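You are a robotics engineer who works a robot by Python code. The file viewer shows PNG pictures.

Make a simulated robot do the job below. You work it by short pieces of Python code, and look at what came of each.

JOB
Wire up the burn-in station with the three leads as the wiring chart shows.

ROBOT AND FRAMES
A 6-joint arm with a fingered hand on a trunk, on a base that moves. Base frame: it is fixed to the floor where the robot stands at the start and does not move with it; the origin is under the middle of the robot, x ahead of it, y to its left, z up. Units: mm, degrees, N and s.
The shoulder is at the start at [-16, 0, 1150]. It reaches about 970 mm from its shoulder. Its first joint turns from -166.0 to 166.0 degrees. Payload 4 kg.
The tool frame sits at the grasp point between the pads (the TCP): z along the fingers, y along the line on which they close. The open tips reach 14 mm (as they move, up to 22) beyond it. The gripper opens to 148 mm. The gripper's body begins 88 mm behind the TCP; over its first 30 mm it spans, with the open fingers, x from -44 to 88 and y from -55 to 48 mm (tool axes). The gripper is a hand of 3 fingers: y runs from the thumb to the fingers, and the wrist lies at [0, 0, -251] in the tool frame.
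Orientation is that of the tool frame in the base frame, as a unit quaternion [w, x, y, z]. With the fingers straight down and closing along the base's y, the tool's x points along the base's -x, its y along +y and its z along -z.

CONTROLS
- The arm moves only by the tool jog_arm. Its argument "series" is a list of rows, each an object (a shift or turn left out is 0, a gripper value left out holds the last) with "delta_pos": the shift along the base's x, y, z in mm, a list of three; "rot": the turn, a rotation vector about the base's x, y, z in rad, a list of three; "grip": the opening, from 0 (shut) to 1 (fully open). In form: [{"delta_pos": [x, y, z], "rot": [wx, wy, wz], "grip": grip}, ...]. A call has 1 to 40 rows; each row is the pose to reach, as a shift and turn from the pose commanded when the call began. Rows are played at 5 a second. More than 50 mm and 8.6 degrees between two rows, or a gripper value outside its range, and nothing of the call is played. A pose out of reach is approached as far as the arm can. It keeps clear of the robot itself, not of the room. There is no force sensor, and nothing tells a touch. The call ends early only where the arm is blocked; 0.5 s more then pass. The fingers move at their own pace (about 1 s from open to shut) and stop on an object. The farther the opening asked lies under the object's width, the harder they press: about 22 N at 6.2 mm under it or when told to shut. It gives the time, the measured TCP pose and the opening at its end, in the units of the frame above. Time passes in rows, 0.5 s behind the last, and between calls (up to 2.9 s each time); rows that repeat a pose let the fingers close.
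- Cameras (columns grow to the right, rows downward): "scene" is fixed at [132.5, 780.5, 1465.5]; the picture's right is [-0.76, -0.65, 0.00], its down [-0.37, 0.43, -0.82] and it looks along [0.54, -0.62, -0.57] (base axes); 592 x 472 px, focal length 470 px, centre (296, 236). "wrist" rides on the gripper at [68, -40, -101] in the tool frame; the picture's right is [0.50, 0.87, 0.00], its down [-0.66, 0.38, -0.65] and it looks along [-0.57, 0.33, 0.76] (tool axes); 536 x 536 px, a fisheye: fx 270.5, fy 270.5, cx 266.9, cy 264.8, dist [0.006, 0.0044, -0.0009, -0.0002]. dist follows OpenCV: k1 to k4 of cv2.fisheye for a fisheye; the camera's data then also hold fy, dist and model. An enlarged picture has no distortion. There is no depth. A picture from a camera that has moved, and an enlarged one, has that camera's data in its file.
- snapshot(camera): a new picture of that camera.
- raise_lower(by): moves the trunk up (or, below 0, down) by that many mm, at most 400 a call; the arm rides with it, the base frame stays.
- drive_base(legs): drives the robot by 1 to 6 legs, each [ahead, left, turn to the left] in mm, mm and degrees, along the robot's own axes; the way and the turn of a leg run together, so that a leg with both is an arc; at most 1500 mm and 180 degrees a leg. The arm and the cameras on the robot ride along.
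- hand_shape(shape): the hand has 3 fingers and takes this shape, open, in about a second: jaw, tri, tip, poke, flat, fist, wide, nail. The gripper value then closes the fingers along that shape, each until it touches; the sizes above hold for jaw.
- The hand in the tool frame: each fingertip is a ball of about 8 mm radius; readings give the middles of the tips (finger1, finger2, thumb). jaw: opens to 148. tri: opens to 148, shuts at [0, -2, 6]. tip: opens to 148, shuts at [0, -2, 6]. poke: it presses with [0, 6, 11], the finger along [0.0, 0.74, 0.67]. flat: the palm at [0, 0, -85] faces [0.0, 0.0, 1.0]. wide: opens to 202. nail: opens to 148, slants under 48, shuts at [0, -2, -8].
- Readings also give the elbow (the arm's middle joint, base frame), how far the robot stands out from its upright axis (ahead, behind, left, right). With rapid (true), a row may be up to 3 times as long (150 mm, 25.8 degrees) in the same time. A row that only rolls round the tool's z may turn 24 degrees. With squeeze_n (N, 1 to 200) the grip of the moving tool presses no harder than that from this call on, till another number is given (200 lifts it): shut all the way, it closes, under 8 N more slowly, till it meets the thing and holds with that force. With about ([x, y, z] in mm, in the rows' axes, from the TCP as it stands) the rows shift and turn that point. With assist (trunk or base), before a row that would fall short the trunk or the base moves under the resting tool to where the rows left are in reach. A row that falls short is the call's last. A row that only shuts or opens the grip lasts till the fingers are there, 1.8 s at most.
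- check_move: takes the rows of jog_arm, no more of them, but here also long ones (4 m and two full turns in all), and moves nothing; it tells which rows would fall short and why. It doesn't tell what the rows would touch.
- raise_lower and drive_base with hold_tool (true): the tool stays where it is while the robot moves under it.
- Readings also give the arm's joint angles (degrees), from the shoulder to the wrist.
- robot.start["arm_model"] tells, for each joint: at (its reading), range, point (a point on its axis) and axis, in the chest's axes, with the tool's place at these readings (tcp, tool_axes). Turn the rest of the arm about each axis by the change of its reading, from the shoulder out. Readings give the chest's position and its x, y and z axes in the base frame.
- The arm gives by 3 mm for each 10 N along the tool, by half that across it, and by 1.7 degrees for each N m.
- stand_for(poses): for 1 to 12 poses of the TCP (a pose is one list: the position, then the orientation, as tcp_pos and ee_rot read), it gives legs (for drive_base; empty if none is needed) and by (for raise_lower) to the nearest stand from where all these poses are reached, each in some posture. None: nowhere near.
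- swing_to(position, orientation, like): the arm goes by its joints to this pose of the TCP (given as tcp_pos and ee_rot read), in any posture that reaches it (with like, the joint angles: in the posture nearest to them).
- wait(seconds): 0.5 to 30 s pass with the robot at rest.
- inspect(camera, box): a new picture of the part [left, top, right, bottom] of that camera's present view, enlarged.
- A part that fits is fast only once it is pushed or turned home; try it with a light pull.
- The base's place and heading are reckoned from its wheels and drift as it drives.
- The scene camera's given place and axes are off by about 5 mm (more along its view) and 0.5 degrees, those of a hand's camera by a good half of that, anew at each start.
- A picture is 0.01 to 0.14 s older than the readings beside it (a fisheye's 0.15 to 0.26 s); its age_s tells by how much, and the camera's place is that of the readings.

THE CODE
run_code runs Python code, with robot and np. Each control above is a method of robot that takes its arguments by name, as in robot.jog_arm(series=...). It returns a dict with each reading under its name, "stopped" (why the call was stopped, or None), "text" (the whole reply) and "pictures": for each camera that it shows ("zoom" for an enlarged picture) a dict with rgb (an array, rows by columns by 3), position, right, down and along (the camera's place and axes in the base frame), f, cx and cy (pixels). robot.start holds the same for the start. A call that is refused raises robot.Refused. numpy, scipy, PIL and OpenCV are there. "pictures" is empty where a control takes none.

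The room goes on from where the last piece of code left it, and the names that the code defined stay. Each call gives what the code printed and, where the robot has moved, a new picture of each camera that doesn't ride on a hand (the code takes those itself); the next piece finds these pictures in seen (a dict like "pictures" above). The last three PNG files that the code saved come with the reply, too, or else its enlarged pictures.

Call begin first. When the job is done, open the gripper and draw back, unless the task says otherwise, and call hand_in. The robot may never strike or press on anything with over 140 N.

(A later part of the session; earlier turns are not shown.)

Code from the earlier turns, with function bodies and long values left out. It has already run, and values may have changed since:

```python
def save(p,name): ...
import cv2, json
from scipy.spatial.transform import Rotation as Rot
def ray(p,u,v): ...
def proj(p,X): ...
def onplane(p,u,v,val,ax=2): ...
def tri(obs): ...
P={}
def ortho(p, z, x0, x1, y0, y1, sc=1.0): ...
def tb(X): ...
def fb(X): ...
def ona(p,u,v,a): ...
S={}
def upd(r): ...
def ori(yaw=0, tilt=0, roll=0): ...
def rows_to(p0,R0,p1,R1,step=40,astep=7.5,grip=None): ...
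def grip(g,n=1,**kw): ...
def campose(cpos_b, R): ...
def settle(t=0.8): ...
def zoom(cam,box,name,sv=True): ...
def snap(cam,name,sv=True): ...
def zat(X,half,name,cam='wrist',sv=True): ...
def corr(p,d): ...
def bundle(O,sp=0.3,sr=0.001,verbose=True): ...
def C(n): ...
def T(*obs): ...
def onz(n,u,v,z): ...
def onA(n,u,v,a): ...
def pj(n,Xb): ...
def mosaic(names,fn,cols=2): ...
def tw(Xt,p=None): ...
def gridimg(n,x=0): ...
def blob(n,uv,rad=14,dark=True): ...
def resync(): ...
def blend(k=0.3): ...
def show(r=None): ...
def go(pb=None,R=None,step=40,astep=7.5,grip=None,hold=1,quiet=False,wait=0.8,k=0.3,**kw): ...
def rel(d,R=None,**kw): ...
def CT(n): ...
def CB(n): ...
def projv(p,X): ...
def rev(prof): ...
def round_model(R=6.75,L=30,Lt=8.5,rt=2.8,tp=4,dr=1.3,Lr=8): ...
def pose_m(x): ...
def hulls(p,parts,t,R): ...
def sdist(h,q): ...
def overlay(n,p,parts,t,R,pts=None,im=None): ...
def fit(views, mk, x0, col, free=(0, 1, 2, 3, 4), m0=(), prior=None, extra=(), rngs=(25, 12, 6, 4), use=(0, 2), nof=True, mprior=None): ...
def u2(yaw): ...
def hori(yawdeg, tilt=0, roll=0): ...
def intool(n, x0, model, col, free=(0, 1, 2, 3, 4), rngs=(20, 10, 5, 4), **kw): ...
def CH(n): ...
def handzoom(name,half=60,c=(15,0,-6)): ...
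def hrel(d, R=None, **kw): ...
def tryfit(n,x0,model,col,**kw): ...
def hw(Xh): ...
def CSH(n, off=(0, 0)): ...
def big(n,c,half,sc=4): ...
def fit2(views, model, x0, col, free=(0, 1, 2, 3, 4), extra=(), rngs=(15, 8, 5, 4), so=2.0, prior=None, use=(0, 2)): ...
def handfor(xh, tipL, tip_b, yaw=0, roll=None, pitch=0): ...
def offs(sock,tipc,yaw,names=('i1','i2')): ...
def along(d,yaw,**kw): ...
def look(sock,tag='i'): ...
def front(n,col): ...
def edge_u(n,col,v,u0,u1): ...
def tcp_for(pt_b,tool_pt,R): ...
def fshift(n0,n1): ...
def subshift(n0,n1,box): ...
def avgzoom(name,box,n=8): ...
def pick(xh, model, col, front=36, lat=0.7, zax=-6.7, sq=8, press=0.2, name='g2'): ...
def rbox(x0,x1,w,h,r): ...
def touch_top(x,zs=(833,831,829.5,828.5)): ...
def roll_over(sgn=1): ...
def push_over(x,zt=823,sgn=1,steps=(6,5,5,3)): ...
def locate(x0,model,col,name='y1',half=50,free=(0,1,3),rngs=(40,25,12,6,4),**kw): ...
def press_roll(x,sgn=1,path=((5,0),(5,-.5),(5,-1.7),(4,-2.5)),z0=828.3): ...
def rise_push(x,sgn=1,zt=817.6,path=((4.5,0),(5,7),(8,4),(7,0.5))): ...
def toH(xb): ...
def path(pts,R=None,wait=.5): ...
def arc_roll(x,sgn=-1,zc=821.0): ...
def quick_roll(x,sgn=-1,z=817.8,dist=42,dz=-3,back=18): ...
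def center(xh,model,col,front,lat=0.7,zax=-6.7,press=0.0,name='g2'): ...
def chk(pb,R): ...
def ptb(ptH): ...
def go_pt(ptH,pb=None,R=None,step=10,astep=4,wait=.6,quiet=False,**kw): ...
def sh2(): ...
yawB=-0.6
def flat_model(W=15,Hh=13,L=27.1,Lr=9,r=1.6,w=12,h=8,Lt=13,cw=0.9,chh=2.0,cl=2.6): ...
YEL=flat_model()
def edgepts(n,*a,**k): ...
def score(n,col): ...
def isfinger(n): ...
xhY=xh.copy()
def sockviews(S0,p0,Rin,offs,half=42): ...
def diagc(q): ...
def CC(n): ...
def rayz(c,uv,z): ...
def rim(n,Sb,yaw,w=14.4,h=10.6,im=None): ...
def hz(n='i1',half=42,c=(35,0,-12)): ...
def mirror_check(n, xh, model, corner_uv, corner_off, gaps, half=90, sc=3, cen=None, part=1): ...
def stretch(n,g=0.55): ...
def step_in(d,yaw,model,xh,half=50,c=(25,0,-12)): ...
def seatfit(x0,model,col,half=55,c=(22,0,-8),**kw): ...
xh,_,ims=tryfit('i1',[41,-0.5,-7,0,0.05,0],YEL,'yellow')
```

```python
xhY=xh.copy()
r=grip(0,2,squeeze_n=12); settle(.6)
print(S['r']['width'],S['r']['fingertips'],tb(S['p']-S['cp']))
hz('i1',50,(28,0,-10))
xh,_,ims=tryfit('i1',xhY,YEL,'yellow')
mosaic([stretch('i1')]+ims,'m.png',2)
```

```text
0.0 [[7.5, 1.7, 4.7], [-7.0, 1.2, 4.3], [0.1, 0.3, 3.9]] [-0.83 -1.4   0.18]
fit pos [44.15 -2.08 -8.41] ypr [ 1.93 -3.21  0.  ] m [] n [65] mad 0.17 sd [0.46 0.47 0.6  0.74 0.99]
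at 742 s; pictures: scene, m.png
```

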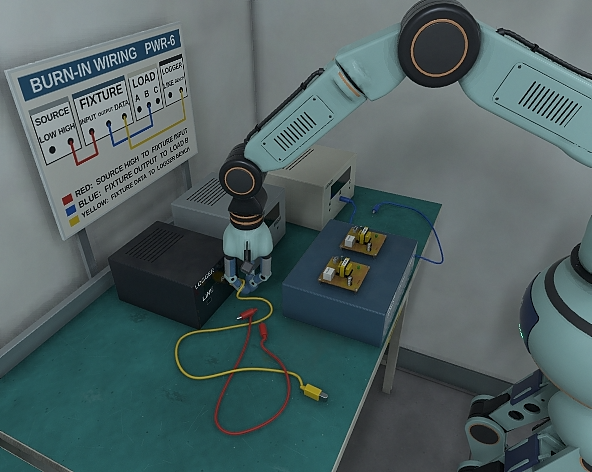

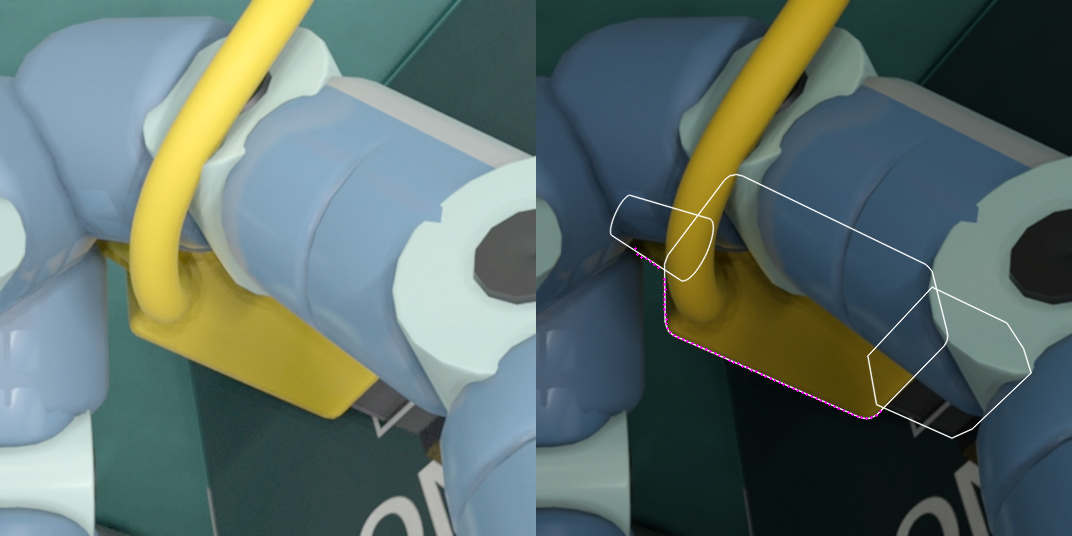

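```python
ims=[]
for i in range(4):
    r=along([1.5,0,0],yawB,step=1,wait=.6,quiet=True); hz('i1',40,(32,0,-10))
    print(i,tb(S['cp']),'err',tb(S['p']-S['cp']),r['width'],r['fingertips']); ims.append(stretch('i1',.7))
mosaic(ims,'m.png',2)
```

```text
0 [724.8  112.34 849.72] err [-1.25 -0.55  0.08] 0.0 [[7.5, 1.7, 4.7], [-8.2, -0.3, 4.1], [0.1, 0.3, 3.9]]
1 [726.3  112.33 849.72] err [-3.84  0.4  -0.52] 0.0 [[6.8, 0.6, 5.1], [-8.2, -0.3, 4.1], [0.4, -0.5, 5.0]]
2 [727.8  112.31 849.72] err [-3.62  0.24 -1.02] 0.0 [[6.8, 0.6, 5.1], [-8.2, -0.3, 4.1], [0.0, -1.5, 4.8]]
3 [729.3  112.3  849.72] err [-5.67 -0.21 -0.42] 0.0 [[8.0, 0.4, 5.3], [-8.3, -0.6, 4.6], [-0.7, -2.4, 5.2]]
at 747 s; pictures: scene, m.png
```

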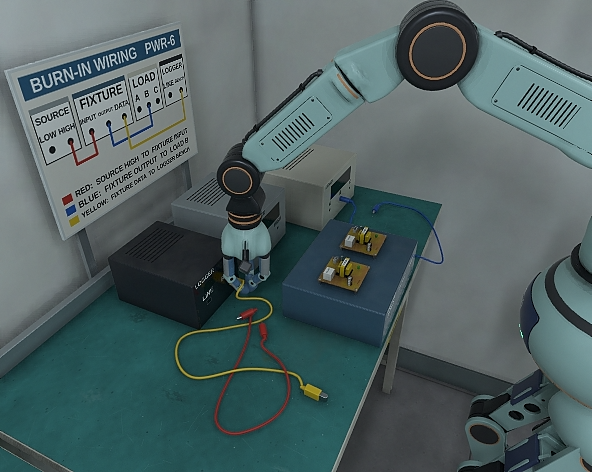

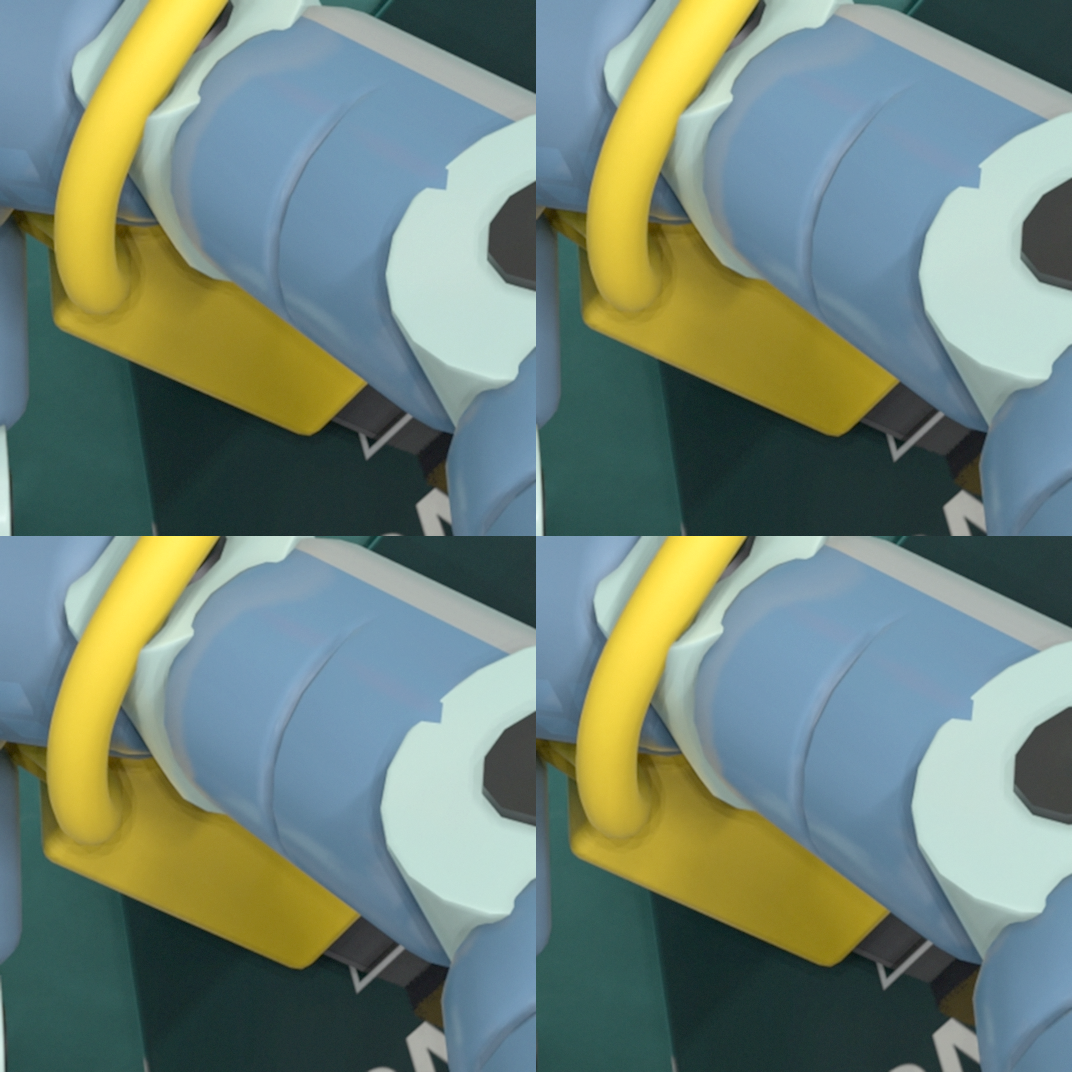

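```python
ims=[]
for d in [[0,0,1.2],[0,0,1.0],[0,1.2,-0.7],[0,-2.4,0]]:
    r=along(d,yawB,step=1,wait=.6,quiet=True); hz('i1',30,(36,0,-10))
    print(d,tb(S['cp']),'err',tb(S['p']-S['cp']),r['width'],r['fingertips']); ims.append(stretch('i1',.7))
mosaic(ims,'m.png',2)
```

```text
[0, 0, 1.2] [729.3  112.3  850.92] err [-3.95  0.33  0.28] 0.0 [[8.0, 0.4, 5.3], [-8.3, -0.6, 4.6], [-0.7, -2.4, 5.2]]
[0, 0, 1.0] [729.3  112.3  851.92] err [-3.43 -0.75 -0.62] 0.0 [[8.0, 0.4, 5.3], [-8.3, -0.6, 4.6], [-0.7, -2.4, 5.2]]
[0, 1.2, -0.7] [729.31 113.5  851.22] err [-3.43 -0.81 -0.32] 0.0 [[7.3, -0.4, 5.4], [-8.3, -0.6, 4.6], [-0.7, -2.4, 5.2]]
[0, -2.4, 0] [729.28 111.1  851.22] err [-2.43  0.27  1.18] 0.0 [[7.3, -0.4, 5.4], [-8.3, -0.6, 4.6], [-0.7, -2.4, 5.2]]
at 753 s; pictures: scene, m.png
```

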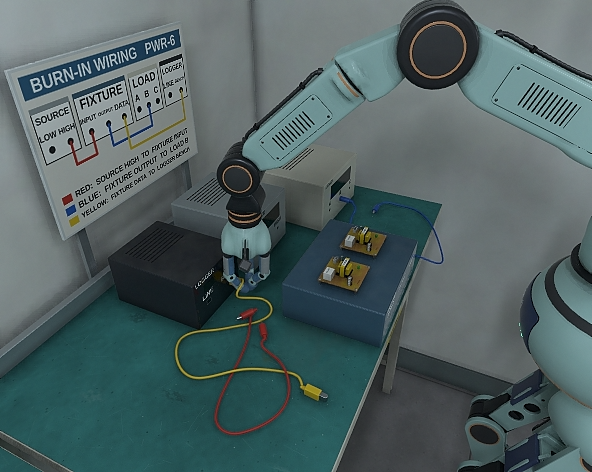

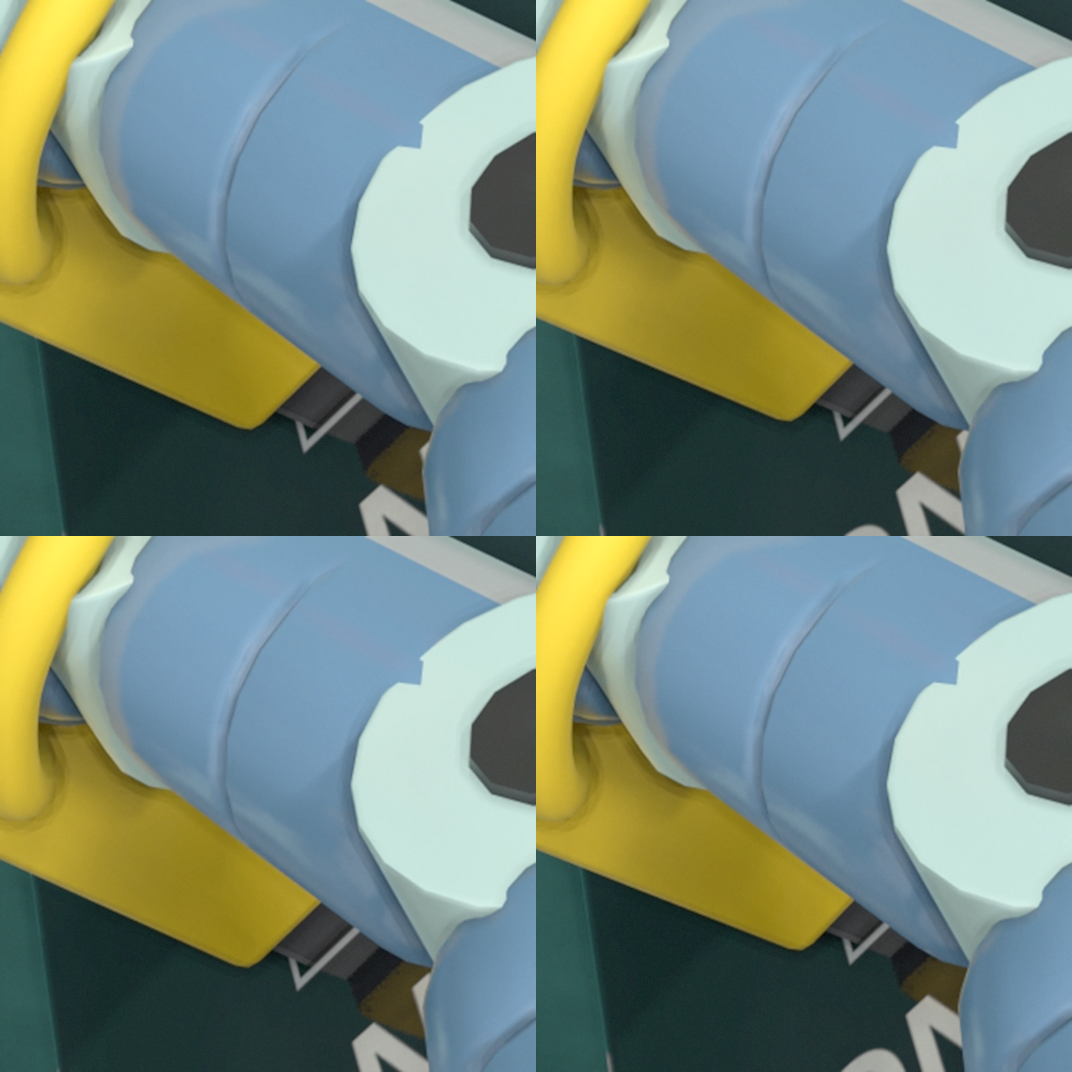

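```python
def wig(adv,yaw,cen=(0,0),rad=1.0,n=8,turns=1,wait=.6):
    p0=tb(S['cp']); Rz=Rot.from_euler('z',yaw,degrees=True); pts=[]
    N=n*turns
    for i in range(1,N+1):
        a=2*np.pi*i/n
        pts.append(p0+Rz.apply([adv*i/N,cen[0]+rad*np.cos(a),cen[1]+rad*np.sin(a)]))
    pts.append(p0+Rz.apply([adv,cen[0],cen[1]]))
    return path(pts,wait)
ims=[]
for k in range(2):
    r=wig(2.0,yawB,cen=(0.4,0.2) if k==0 else (0,0),rad=1.0,n=8,turns=1); hz('i1',30,(36,0,-10))
    print(tb(S['cp']),'err',tb(S['p']-S['cp']),r['width'],r['fingertips']); ims.append(stretch('i1',.7))
mosaic(ims,'m.png',2)
```

```text
[731.29 111.48 851.42] err [-6.13 -0.56 -0.02] 0.0 [[7.9, -0.8, 4.9], [-8.3, -0.6, 4.6], [-0.7, -2.4, 5.2]]
[733.29 111.46 851.42] err [-4.07 -0.56  0.28] 0.0 [[7.1, 0.1, 4.8], [-8.3, -0.6, 4.6], [-0.7, -2.4, 5.2]]
at 758 s; pictures: scene, m.png
```

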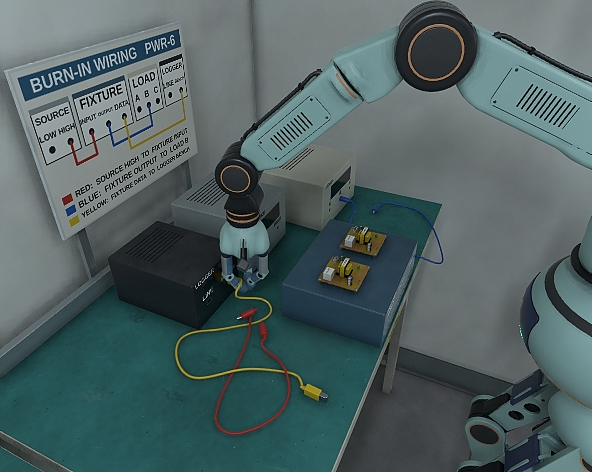

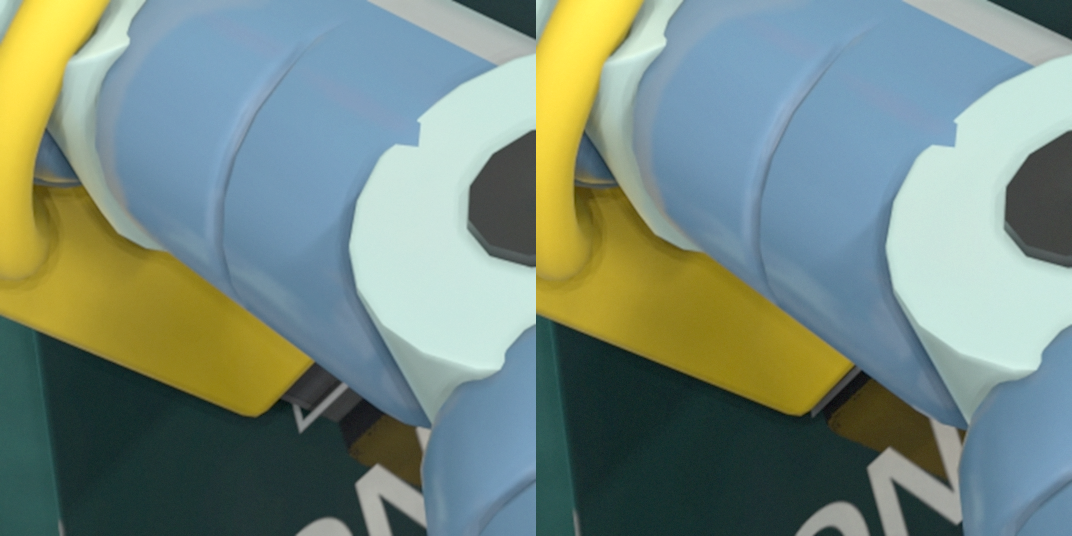

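```python
ims=[]
for k in range(2):
    r=wig(1.5 if k==0 else 1.0,yawB,rad=0.8,n=8,turns=1); hz('i1',30,(36,0,-10))
    print(tb(S['cp']),'err',tb(S['p']-S['cp']),r['width'],r['fingertips']); ims.append(stretch('i1',.7))
mosaic(ims,'m.png',2)
```

```text
[734.79 111.44 851.42] err [-4.71  0.66 -0.82] 0.0 [[7.7, -0.2, 4.7], [-8.3, -0.6, 4.6], [-0.7, -2.4, 5.2]]
[735.79 111.43 851.42] err [-5.29  0.66 -0.92] 0.0 [[7.7, -0.2, 4.7], [-8.3, -0.6, 4.6], [-0.7, -2.4, 5.2]]
at 763 s; pictures: scene, m.png
```

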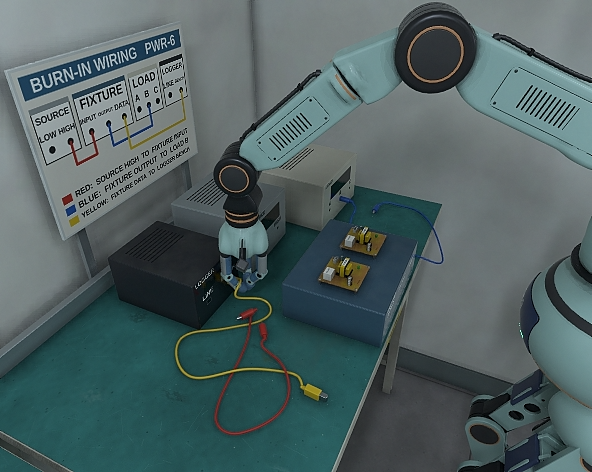

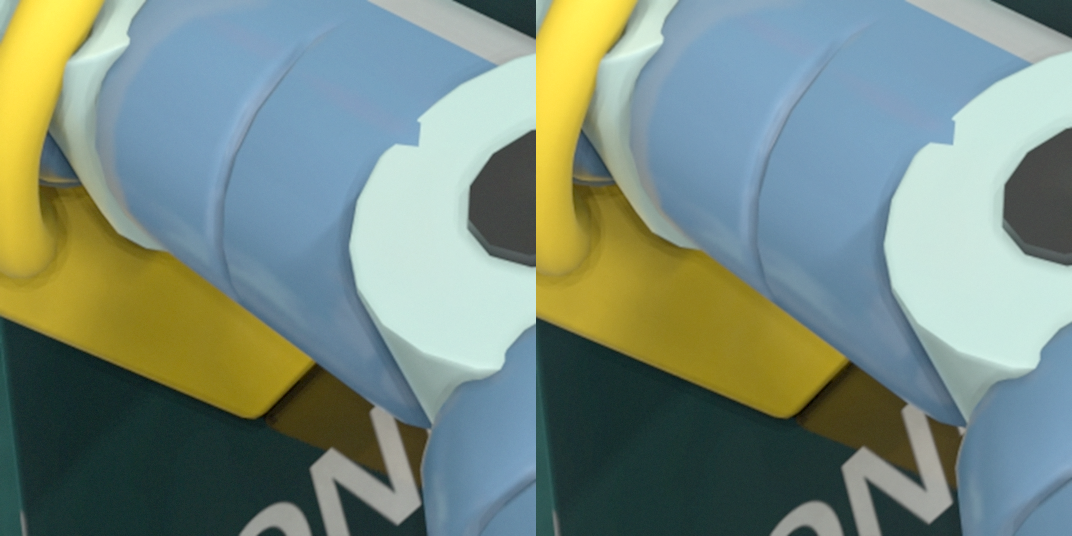

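```python
r=along([-6,0,0],yawB,step=1.5,wait=.5,quiet=True)
print(tb(S['p']-S['cp']))
def w2g(w): return w/148.
import inspect
r=grip(0.16,2); settle(.6); print(S['r']['width'],S['r']['fingertips'])
hz('i1',50,(28,0,-10)); zat([745,112,850],45,'s1','scene',False)
mosaic([stretch('i1'),P['s1']['rgb']],'m.png',2)
```

```text
[-0.72 -0.03 -0.32]
23.5 [[16.9, 10.1, 6.0], [-16.3, 10.4, 5.8], [-0.2, -19.9, 5.5]]
at 766 s; pictures: scene, m.png
```

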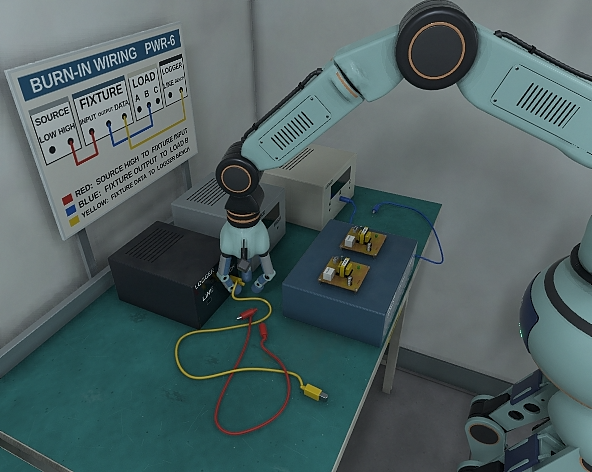

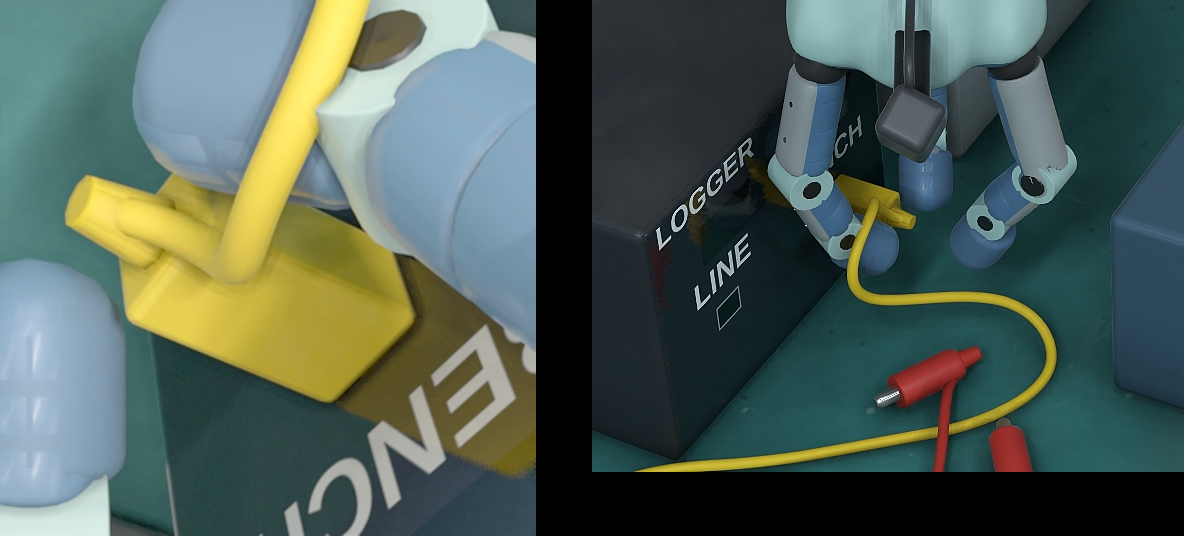

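```python
r=along([-4,0,25],yawB,step=5,wait=.6,quiet=True)
zat([745,112,860],45,'s1','scene',False); a=P['s1']['rgb'].copy()
r=along([-4,0,25],yawB,step=5,wait=.6,quiet=True)
zat([745,112,860],45,'s2','scene',False)
snap('wrist','w',False)
mosaic([a,P['s2']['rgb'],P['w']['rgb']],'m.png',3)
```

```text
at 771 s; pictures: scene, m.png
```

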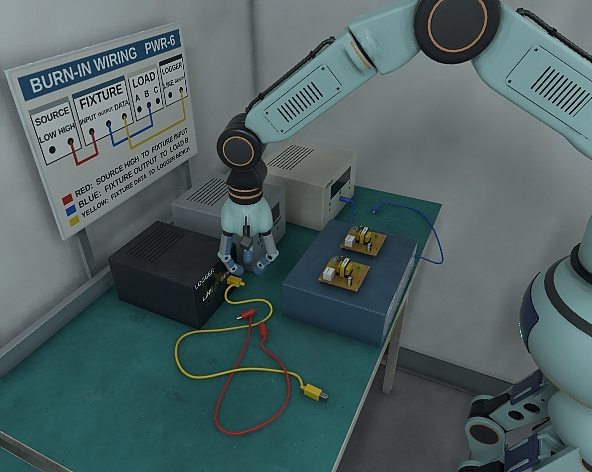

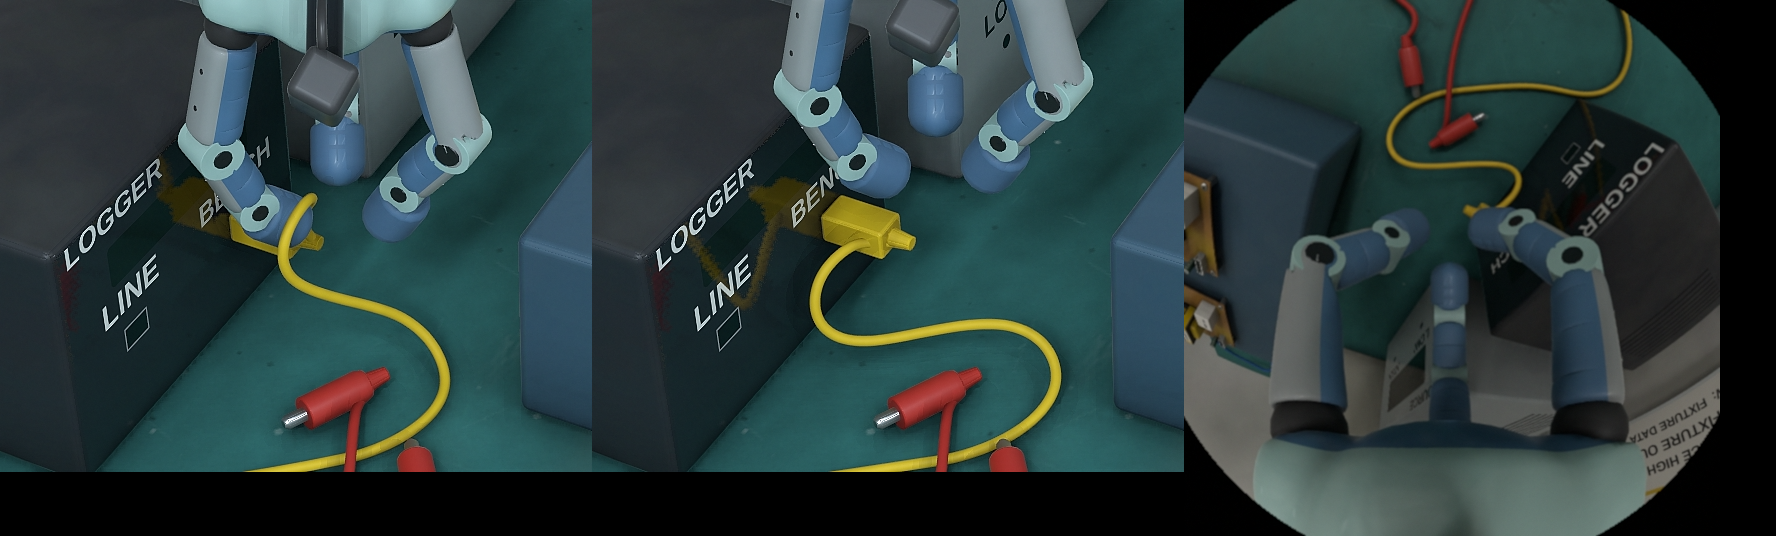

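```python
go([705,140,960],hori(-20,0),quiet=True)
zat([690,200,805],60,'s1','scene',False); snap('wrist','w',False)
mosaic([P['s1']['rgb'],P['w']['rgb']],'m.png',2)
```

```text
at 773 s; pictures: scene, m.png
```

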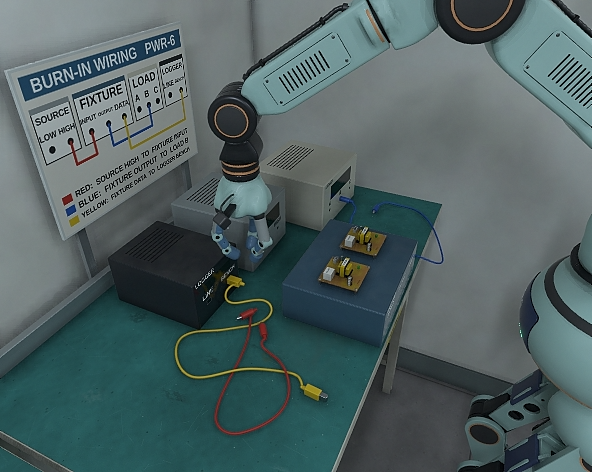

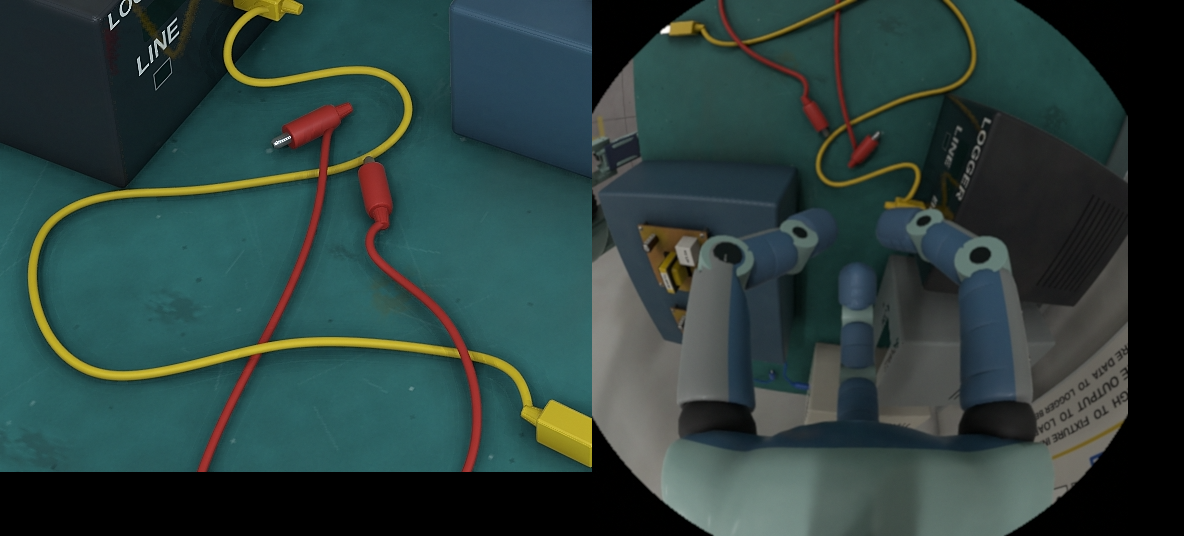

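```python
q=P['s1']
print('A tip',onz('s1',369,160,808),'A front',onz('s1',371,168,808),'A rear',onz('s1',379,208,808),'A rel',onz('s1',383,222,808))
print('B tip',onz('s1',274,143,808),'B front',onz('s1',291,135,808),'B rear',onz('s1',337,115,808))
for nm,uv in dict(x2=(262,348),x3=(463,353),x1=(322,172),loopY=(32,280),y2rel=(525,412)).items(): print(nm,onz('s1',*uv,805))
snap('scene','s',False)
for nm,uv in dict(redloop=(235,433),r1=(217,415),r2=(288,400),tabl=(0,431),tabf=(343,471)).items(): print(nm,onz('s',*uv,803))
```

```text
A tip [672.03 156.87 808.  ] A front [668.57 161.19 808.  ] A rear [652.65 182.57 808.  ] A rel [646.74 189.58 808.  ]
B tip [720.05 166.58 808.  ] B front [715.28 158.22 808.  ] B rear [701.56 136.19 808.  ]
x2 [661.42 274.97 805.  ]
x3 [580.13 239.85 805.  ]
x1 [690.43 171.16 805.  ]
loopY [776.73 286.48 805.  ]
y2rel [542.58 256.5  805.  ]
redloop [599.62 375.16 803.  ]
r1 [641.65 360.48 803.  ]
r2 [551.94 287.84 803.  ]
tabl [928.02 525.44 803.  ]
tabf [429.33 360.67 803.  ]
at 773 s; pictures: none, as the robot has not moved
```

```python
grip(0.19,1)
Fa=np.array([668.6,161.2,808.]); ya=-53.
tp=Fa-26.5*np.r_[np.cos(np.radians(ya)),np.sin(np.radians(ya)),0]
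go([tp[0],tp[1],900],hori(ya),quiet=True)
go([tp[0],tp[1],868],hori(ya),step=10,quiet=True)
print(S['r']['width'])
handzoom('g1',60,c=(15,0,-60)); zat([655,160,850],45,'s1','scene',False)
xh0=toH(np.r_[Fa,np.radians(ya),0,0]); print(xh0)
mk=lambda R,L,Lt,rt: round_model(R,L,Lt,rt,tp=1.5,dr=0.5,Lr=9)
x,m,ims=fit([('g1',CH('g1'))],mk,xh0,'red',free=(0,1,3),m0=(6.5,26.5,9,3),rngs=(40,25,12,6,4),mprior=(1,2,1,1))
mosaic([stretch('g1')]+ims+[P['s1']['rgb']],'m.png',3)
```

```text
28.1
[ 26.67  -0.02 -59.97   0.     0.     0.  ]
fit pos [ 24.27   1.9  -59.97] ypr [0.54 0.   0.  ] m [ 6.41 27.64  9.    3.  ] n [89] mad 0.12 sd [0.27 0.05 0.18]
at 778 s; pictures: scene, m.png
```

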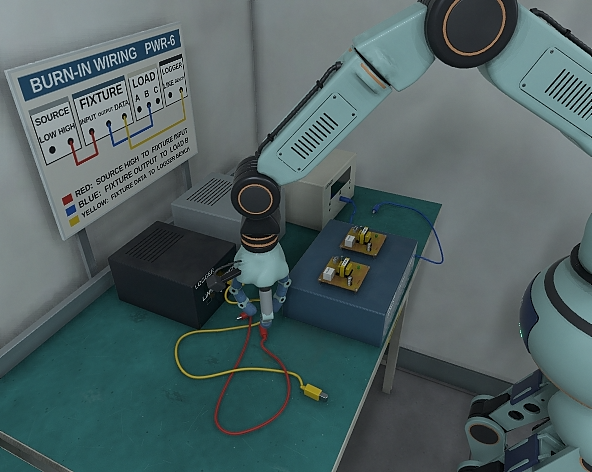

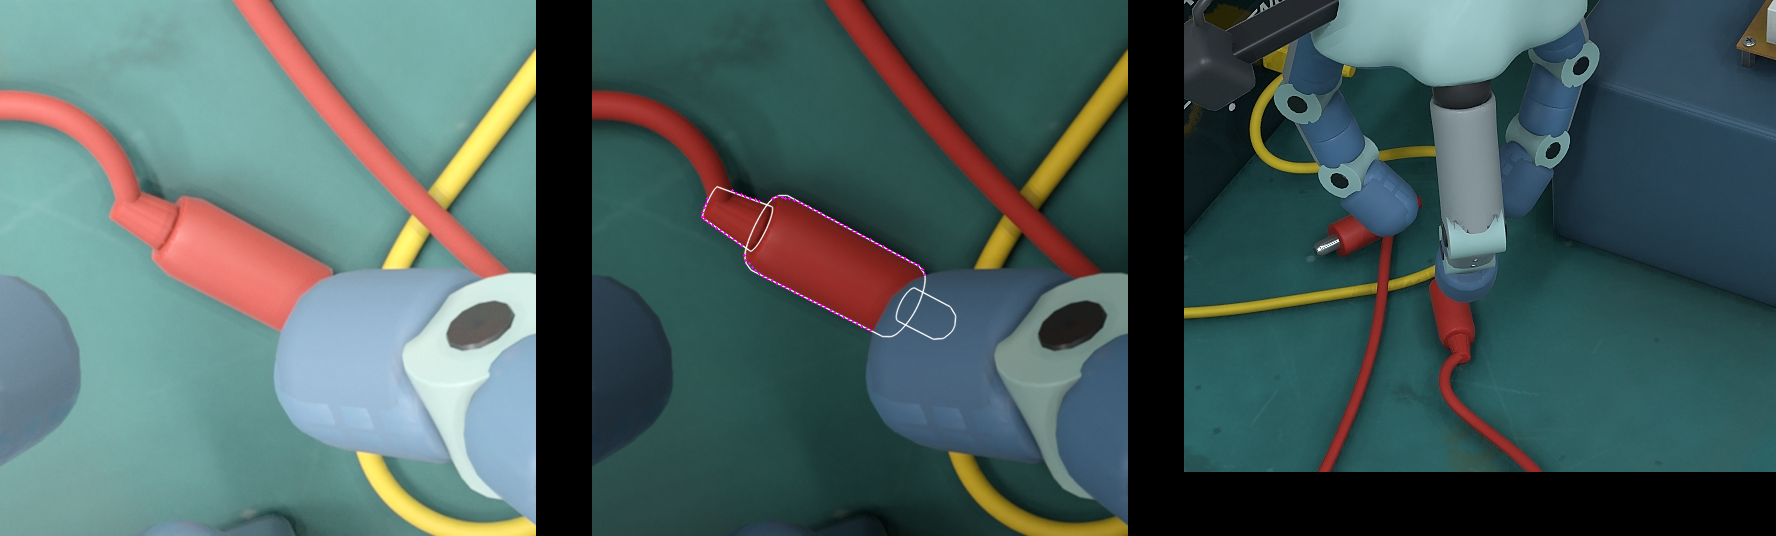

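```python
RED=round_model(6.4,27.6,9,3,tp=1.5,dr=0.5,Lr=9)
hrel([0,1.2,0],wait=.5,quiet=True)
rel([0,0,-25],step=6,wait=.6)
zat([645,140,860],45,'s1','scene',False); snap('wrist','w',False)
mosaic([P['s1']['rgb'],stretch('w')],'m.png',2)
```

```text
t 780.9 tcp [654.19 182.66 843.7 ] err [ 0.66 -0.58  0.73] rot err [ 0.    0.   -0.02] y [ 0.6 -0.8  0. ] z [ 0.  0. -1.] w 28.1 stop None J [-23.2, 49.4, 0.0, 85.1, -3.6, 40.1, 79.0]
at 781 s; pictures: scene, m.png
```

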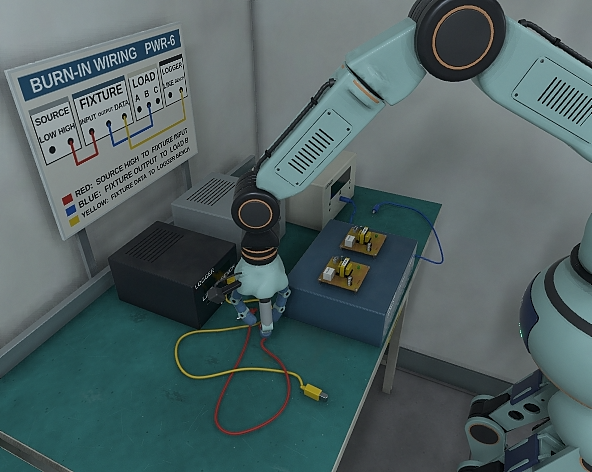

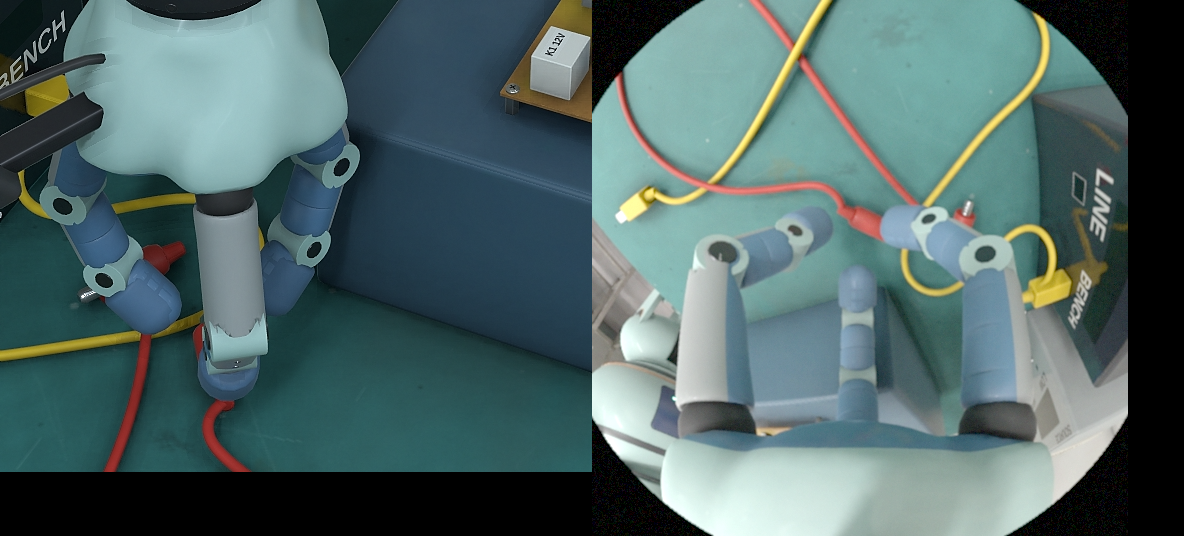

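```python
print(onz('s1',340,163,889),onz('s1',352,132,886))
rel([0,0,-12],step=4,wait=.5)
rel([0,0,-13],step=4,wait=.6)
handzoom('g2',60); x,m,ims=tryfit('g2',[24.3,0.7,-10,0,0,0],RED,'red',free=(0,1,2,3))
zat([655,170,815],35,'s1','scene',False)
mosaic([stretch('g2')]+ims+[P['s1']['rgb']],'m.png',3)
```

```text
[624.56 141.07 889.  ] [629.38 121.62 886.  ]
t 782.4 tcp [653.79 182.36 831.9 ] err [ 0.26 -0.88  0.93] rot err [ 0.    0.   -0.02] y [ 0.6 -0.8  0. ] z [ 0.  0. -1.] w 28.1 stop None J [-23.1, 50.8, 0.0, 84.7, -3.6, 39.1, 79.1]
t 784.1 tcp [653.45 182.97 818.3 ] err [-0.08 -0.26  0.33] rot err [ 0.    0.   -0.02] y [ 0.6 -0.8  0. ] z [ 0.  0. -1.] w 28.1 stop None J [-23.1, 52.2, 0.0, 84.4, -3.7, 38.0, 79.1]
fit pos [ 24.03   1.09 -10.4 ] ypr [0.4 0.  0. ] m [] n [105] mad 0.28 sd [0.11 0.17 0.23 0.16]
at 784 s; pictures: scene, m.png
```

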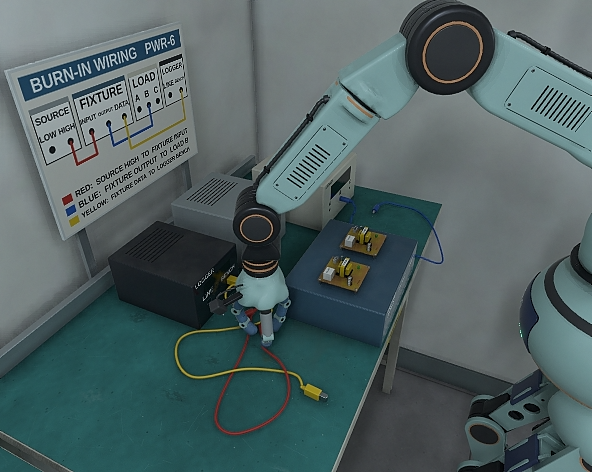

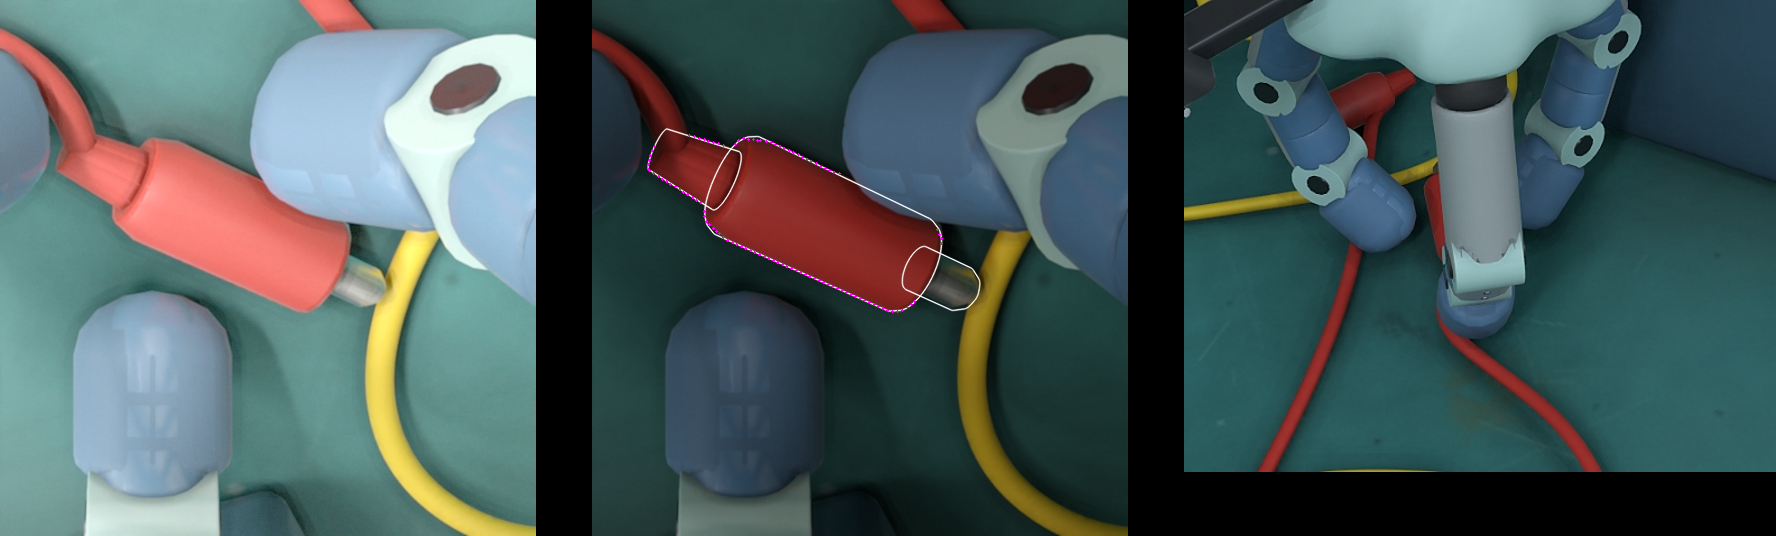

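```python
rel([0,0,-3.6],step=2,wait=.5)
r=grip(0,2,squeeze_n=8); r=settle(.5); print(r['width'],r['fingertips'])
handzoom('g2',50,c=(22,0,-6)); ims=[stretch('g2')]
for dz in [4,10]:
    r=rel([0,0,dz],step=2,wait=.5,quiet=True); print(r['fingertips'])
    handzoom('g2',50,c=(22,0,-6)); ims.append(stretch('g2'))
mosaic(ims,'m.png',3)
```

```text
t 785.3 tcp [654.46 182.16 815.7 ] err [ 0.94 -1.07  1.33] rot err [ 0.    0.   -0.02] y [ 0.6 -0.8  0. ] z [ 0.  0. -1.] w 28.2 stop None J [-23.1, 52.6, 0.0, 84.3, -3.8, 37.8, 79.2]
9.4 [[11.7, 6.9, 5.4], [-11.9, 5.8, 6.0], [0.2, -12.9, 6.0]]
[[10.8, 6.4, 6.1], [-11.6, 3.8, 7.1], [0.2, -11.9, 5.4]]
[[8.7, 3.2, 5.3], [-9.2, 1.6, 4.6], [0.4, -6.6, 3.5]]
at 790 s; pictures: scene, m.png
```

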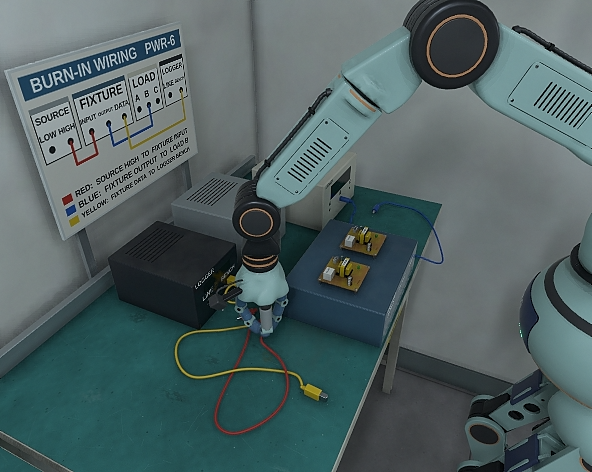

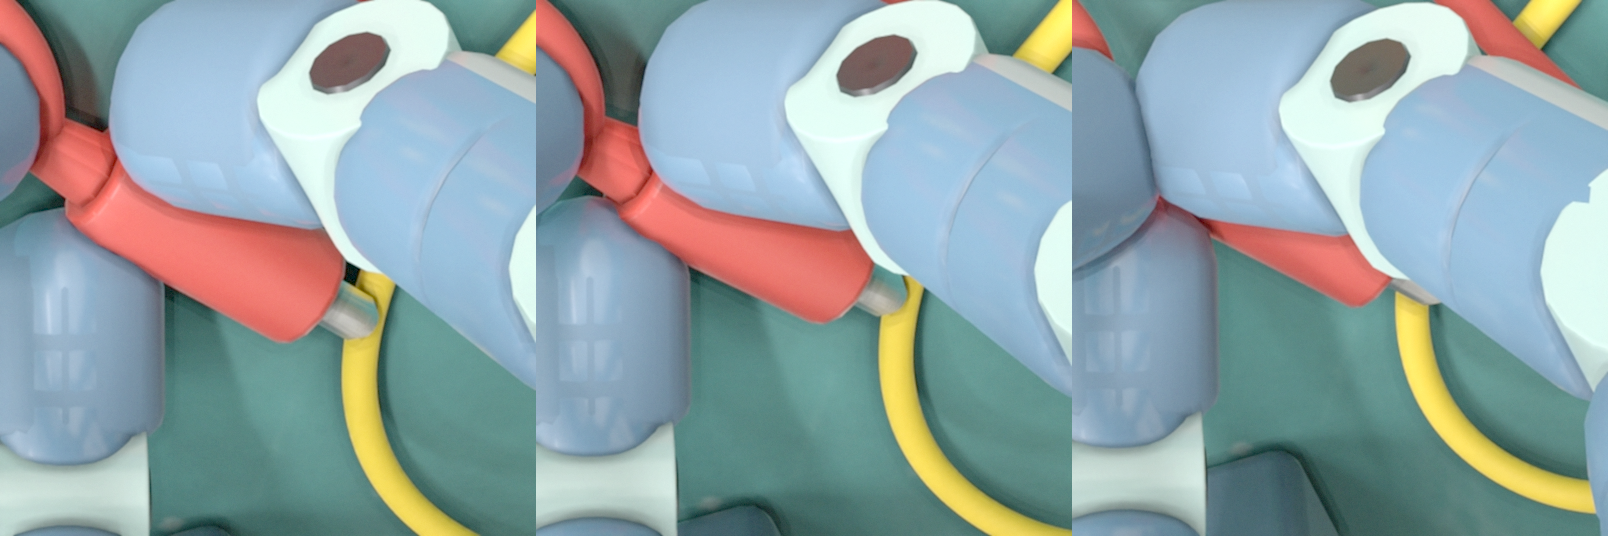

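```python
r=rel([0,3,20],step=4,wait=.6,quiet=True); print(r['width'],r['fingertips'])
handzoom('g2',55,c=(22,0,-16)); zat([660,175,830],35,'s1','scene',False)
mosaic([stretch('g2'),P['s1']['rgb']],'m.png',2)
```

```text
7.5 [[8.7, 3.2, 5.3], [-9.2, 1.6, 4.6], [0.4, -6.6, 3.5]]
at 795 s; pictures: scene, m.png
```

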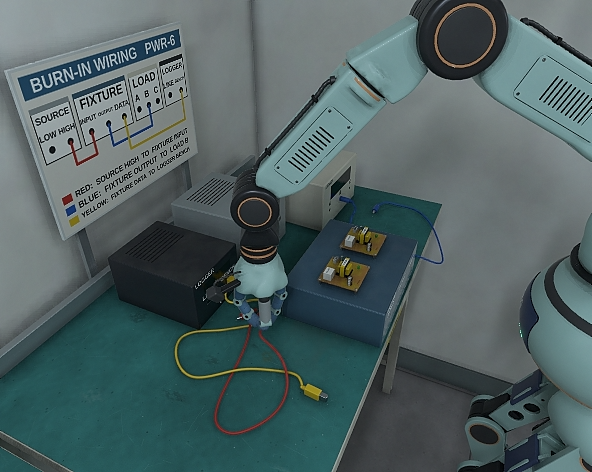

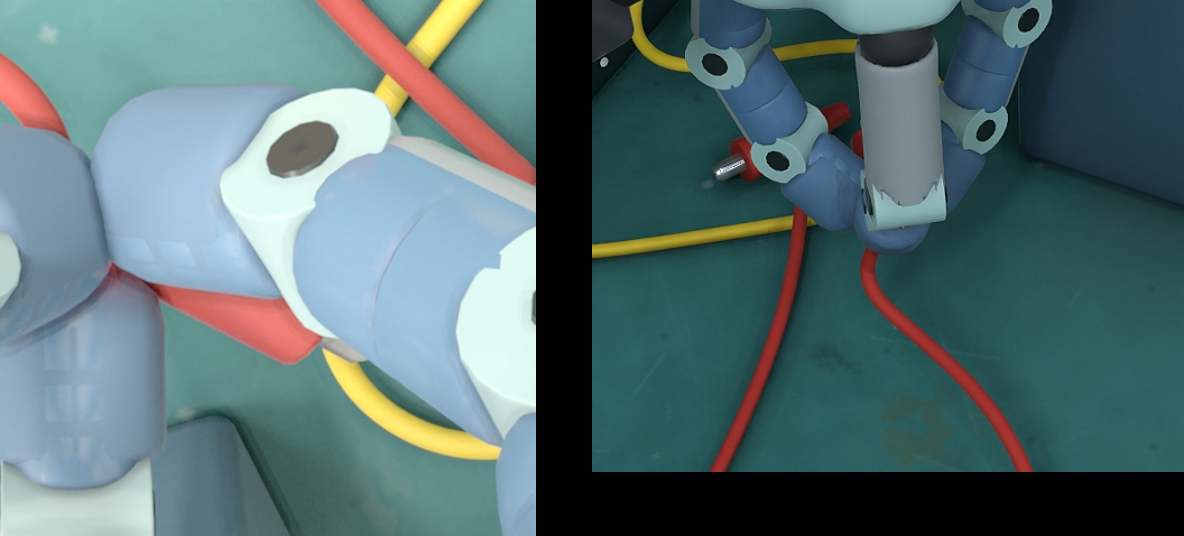

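```python
go([640,215,910],hori(-45),step=20,quiet=True,wait=0)
go([590,290,960],hori(20),step=20,quiet=True,wait=0)
go([555,400,950],hori(80),step=20)
print(S['r']['fingertips'])
```

```text
t 803.0 tcp [554.59 401.28 951.2 ] err [-0.41  1.28  1.2 ] rot err [-0.2   0.16  0.07] y [ 0.17  0.99 -0.  ] z [-0. -0. -1.] w 7.5 stop None J [-46.4, 46.5, 0.0, 72.5, -5.2, 57.3, -30.6]
[[8.7, 3.2, 5.3], [-9.2, 1.6, 4.6], [0.4, -6.6, 3.5]]
at 803 s; pictures: scene
```

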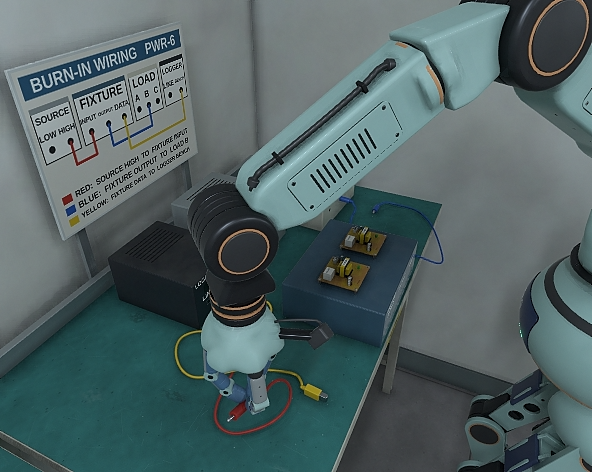

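```python
snap('wrist','w',False); snap('scene','s',False)
def grid(n,z=801.5,A=range(400,1001,100),B=range(-500,701,100),im=None):
    im=stretch(n) if im is None else im; c=C(n)
    for a in A:
        for b in B:
            X=fb([a,b,z]); 
            if (X-c['position'])@c['along']<=20: continue
            u,v=proj(c,X)
            if 0<u<im.shape[1] and 0<v<im.shape[0]:
                cv2.circle(im,(int(u),int(v)),2,(255,255,255),-1); cv2.putText(im,f'{a},{b}',(int(u)+3,int(v)),0,.32,(255,255,0),1,cv2.LINE_AA)
    return im
mosaic([cv2.resize(grid('w'),None,fx=1.5,fy=1.5),cv2.resize(grid('s'),None,fx=1.5,fy=1.5)],'m.png',2)
```

```text
at 805 s; pictures: m.png
```

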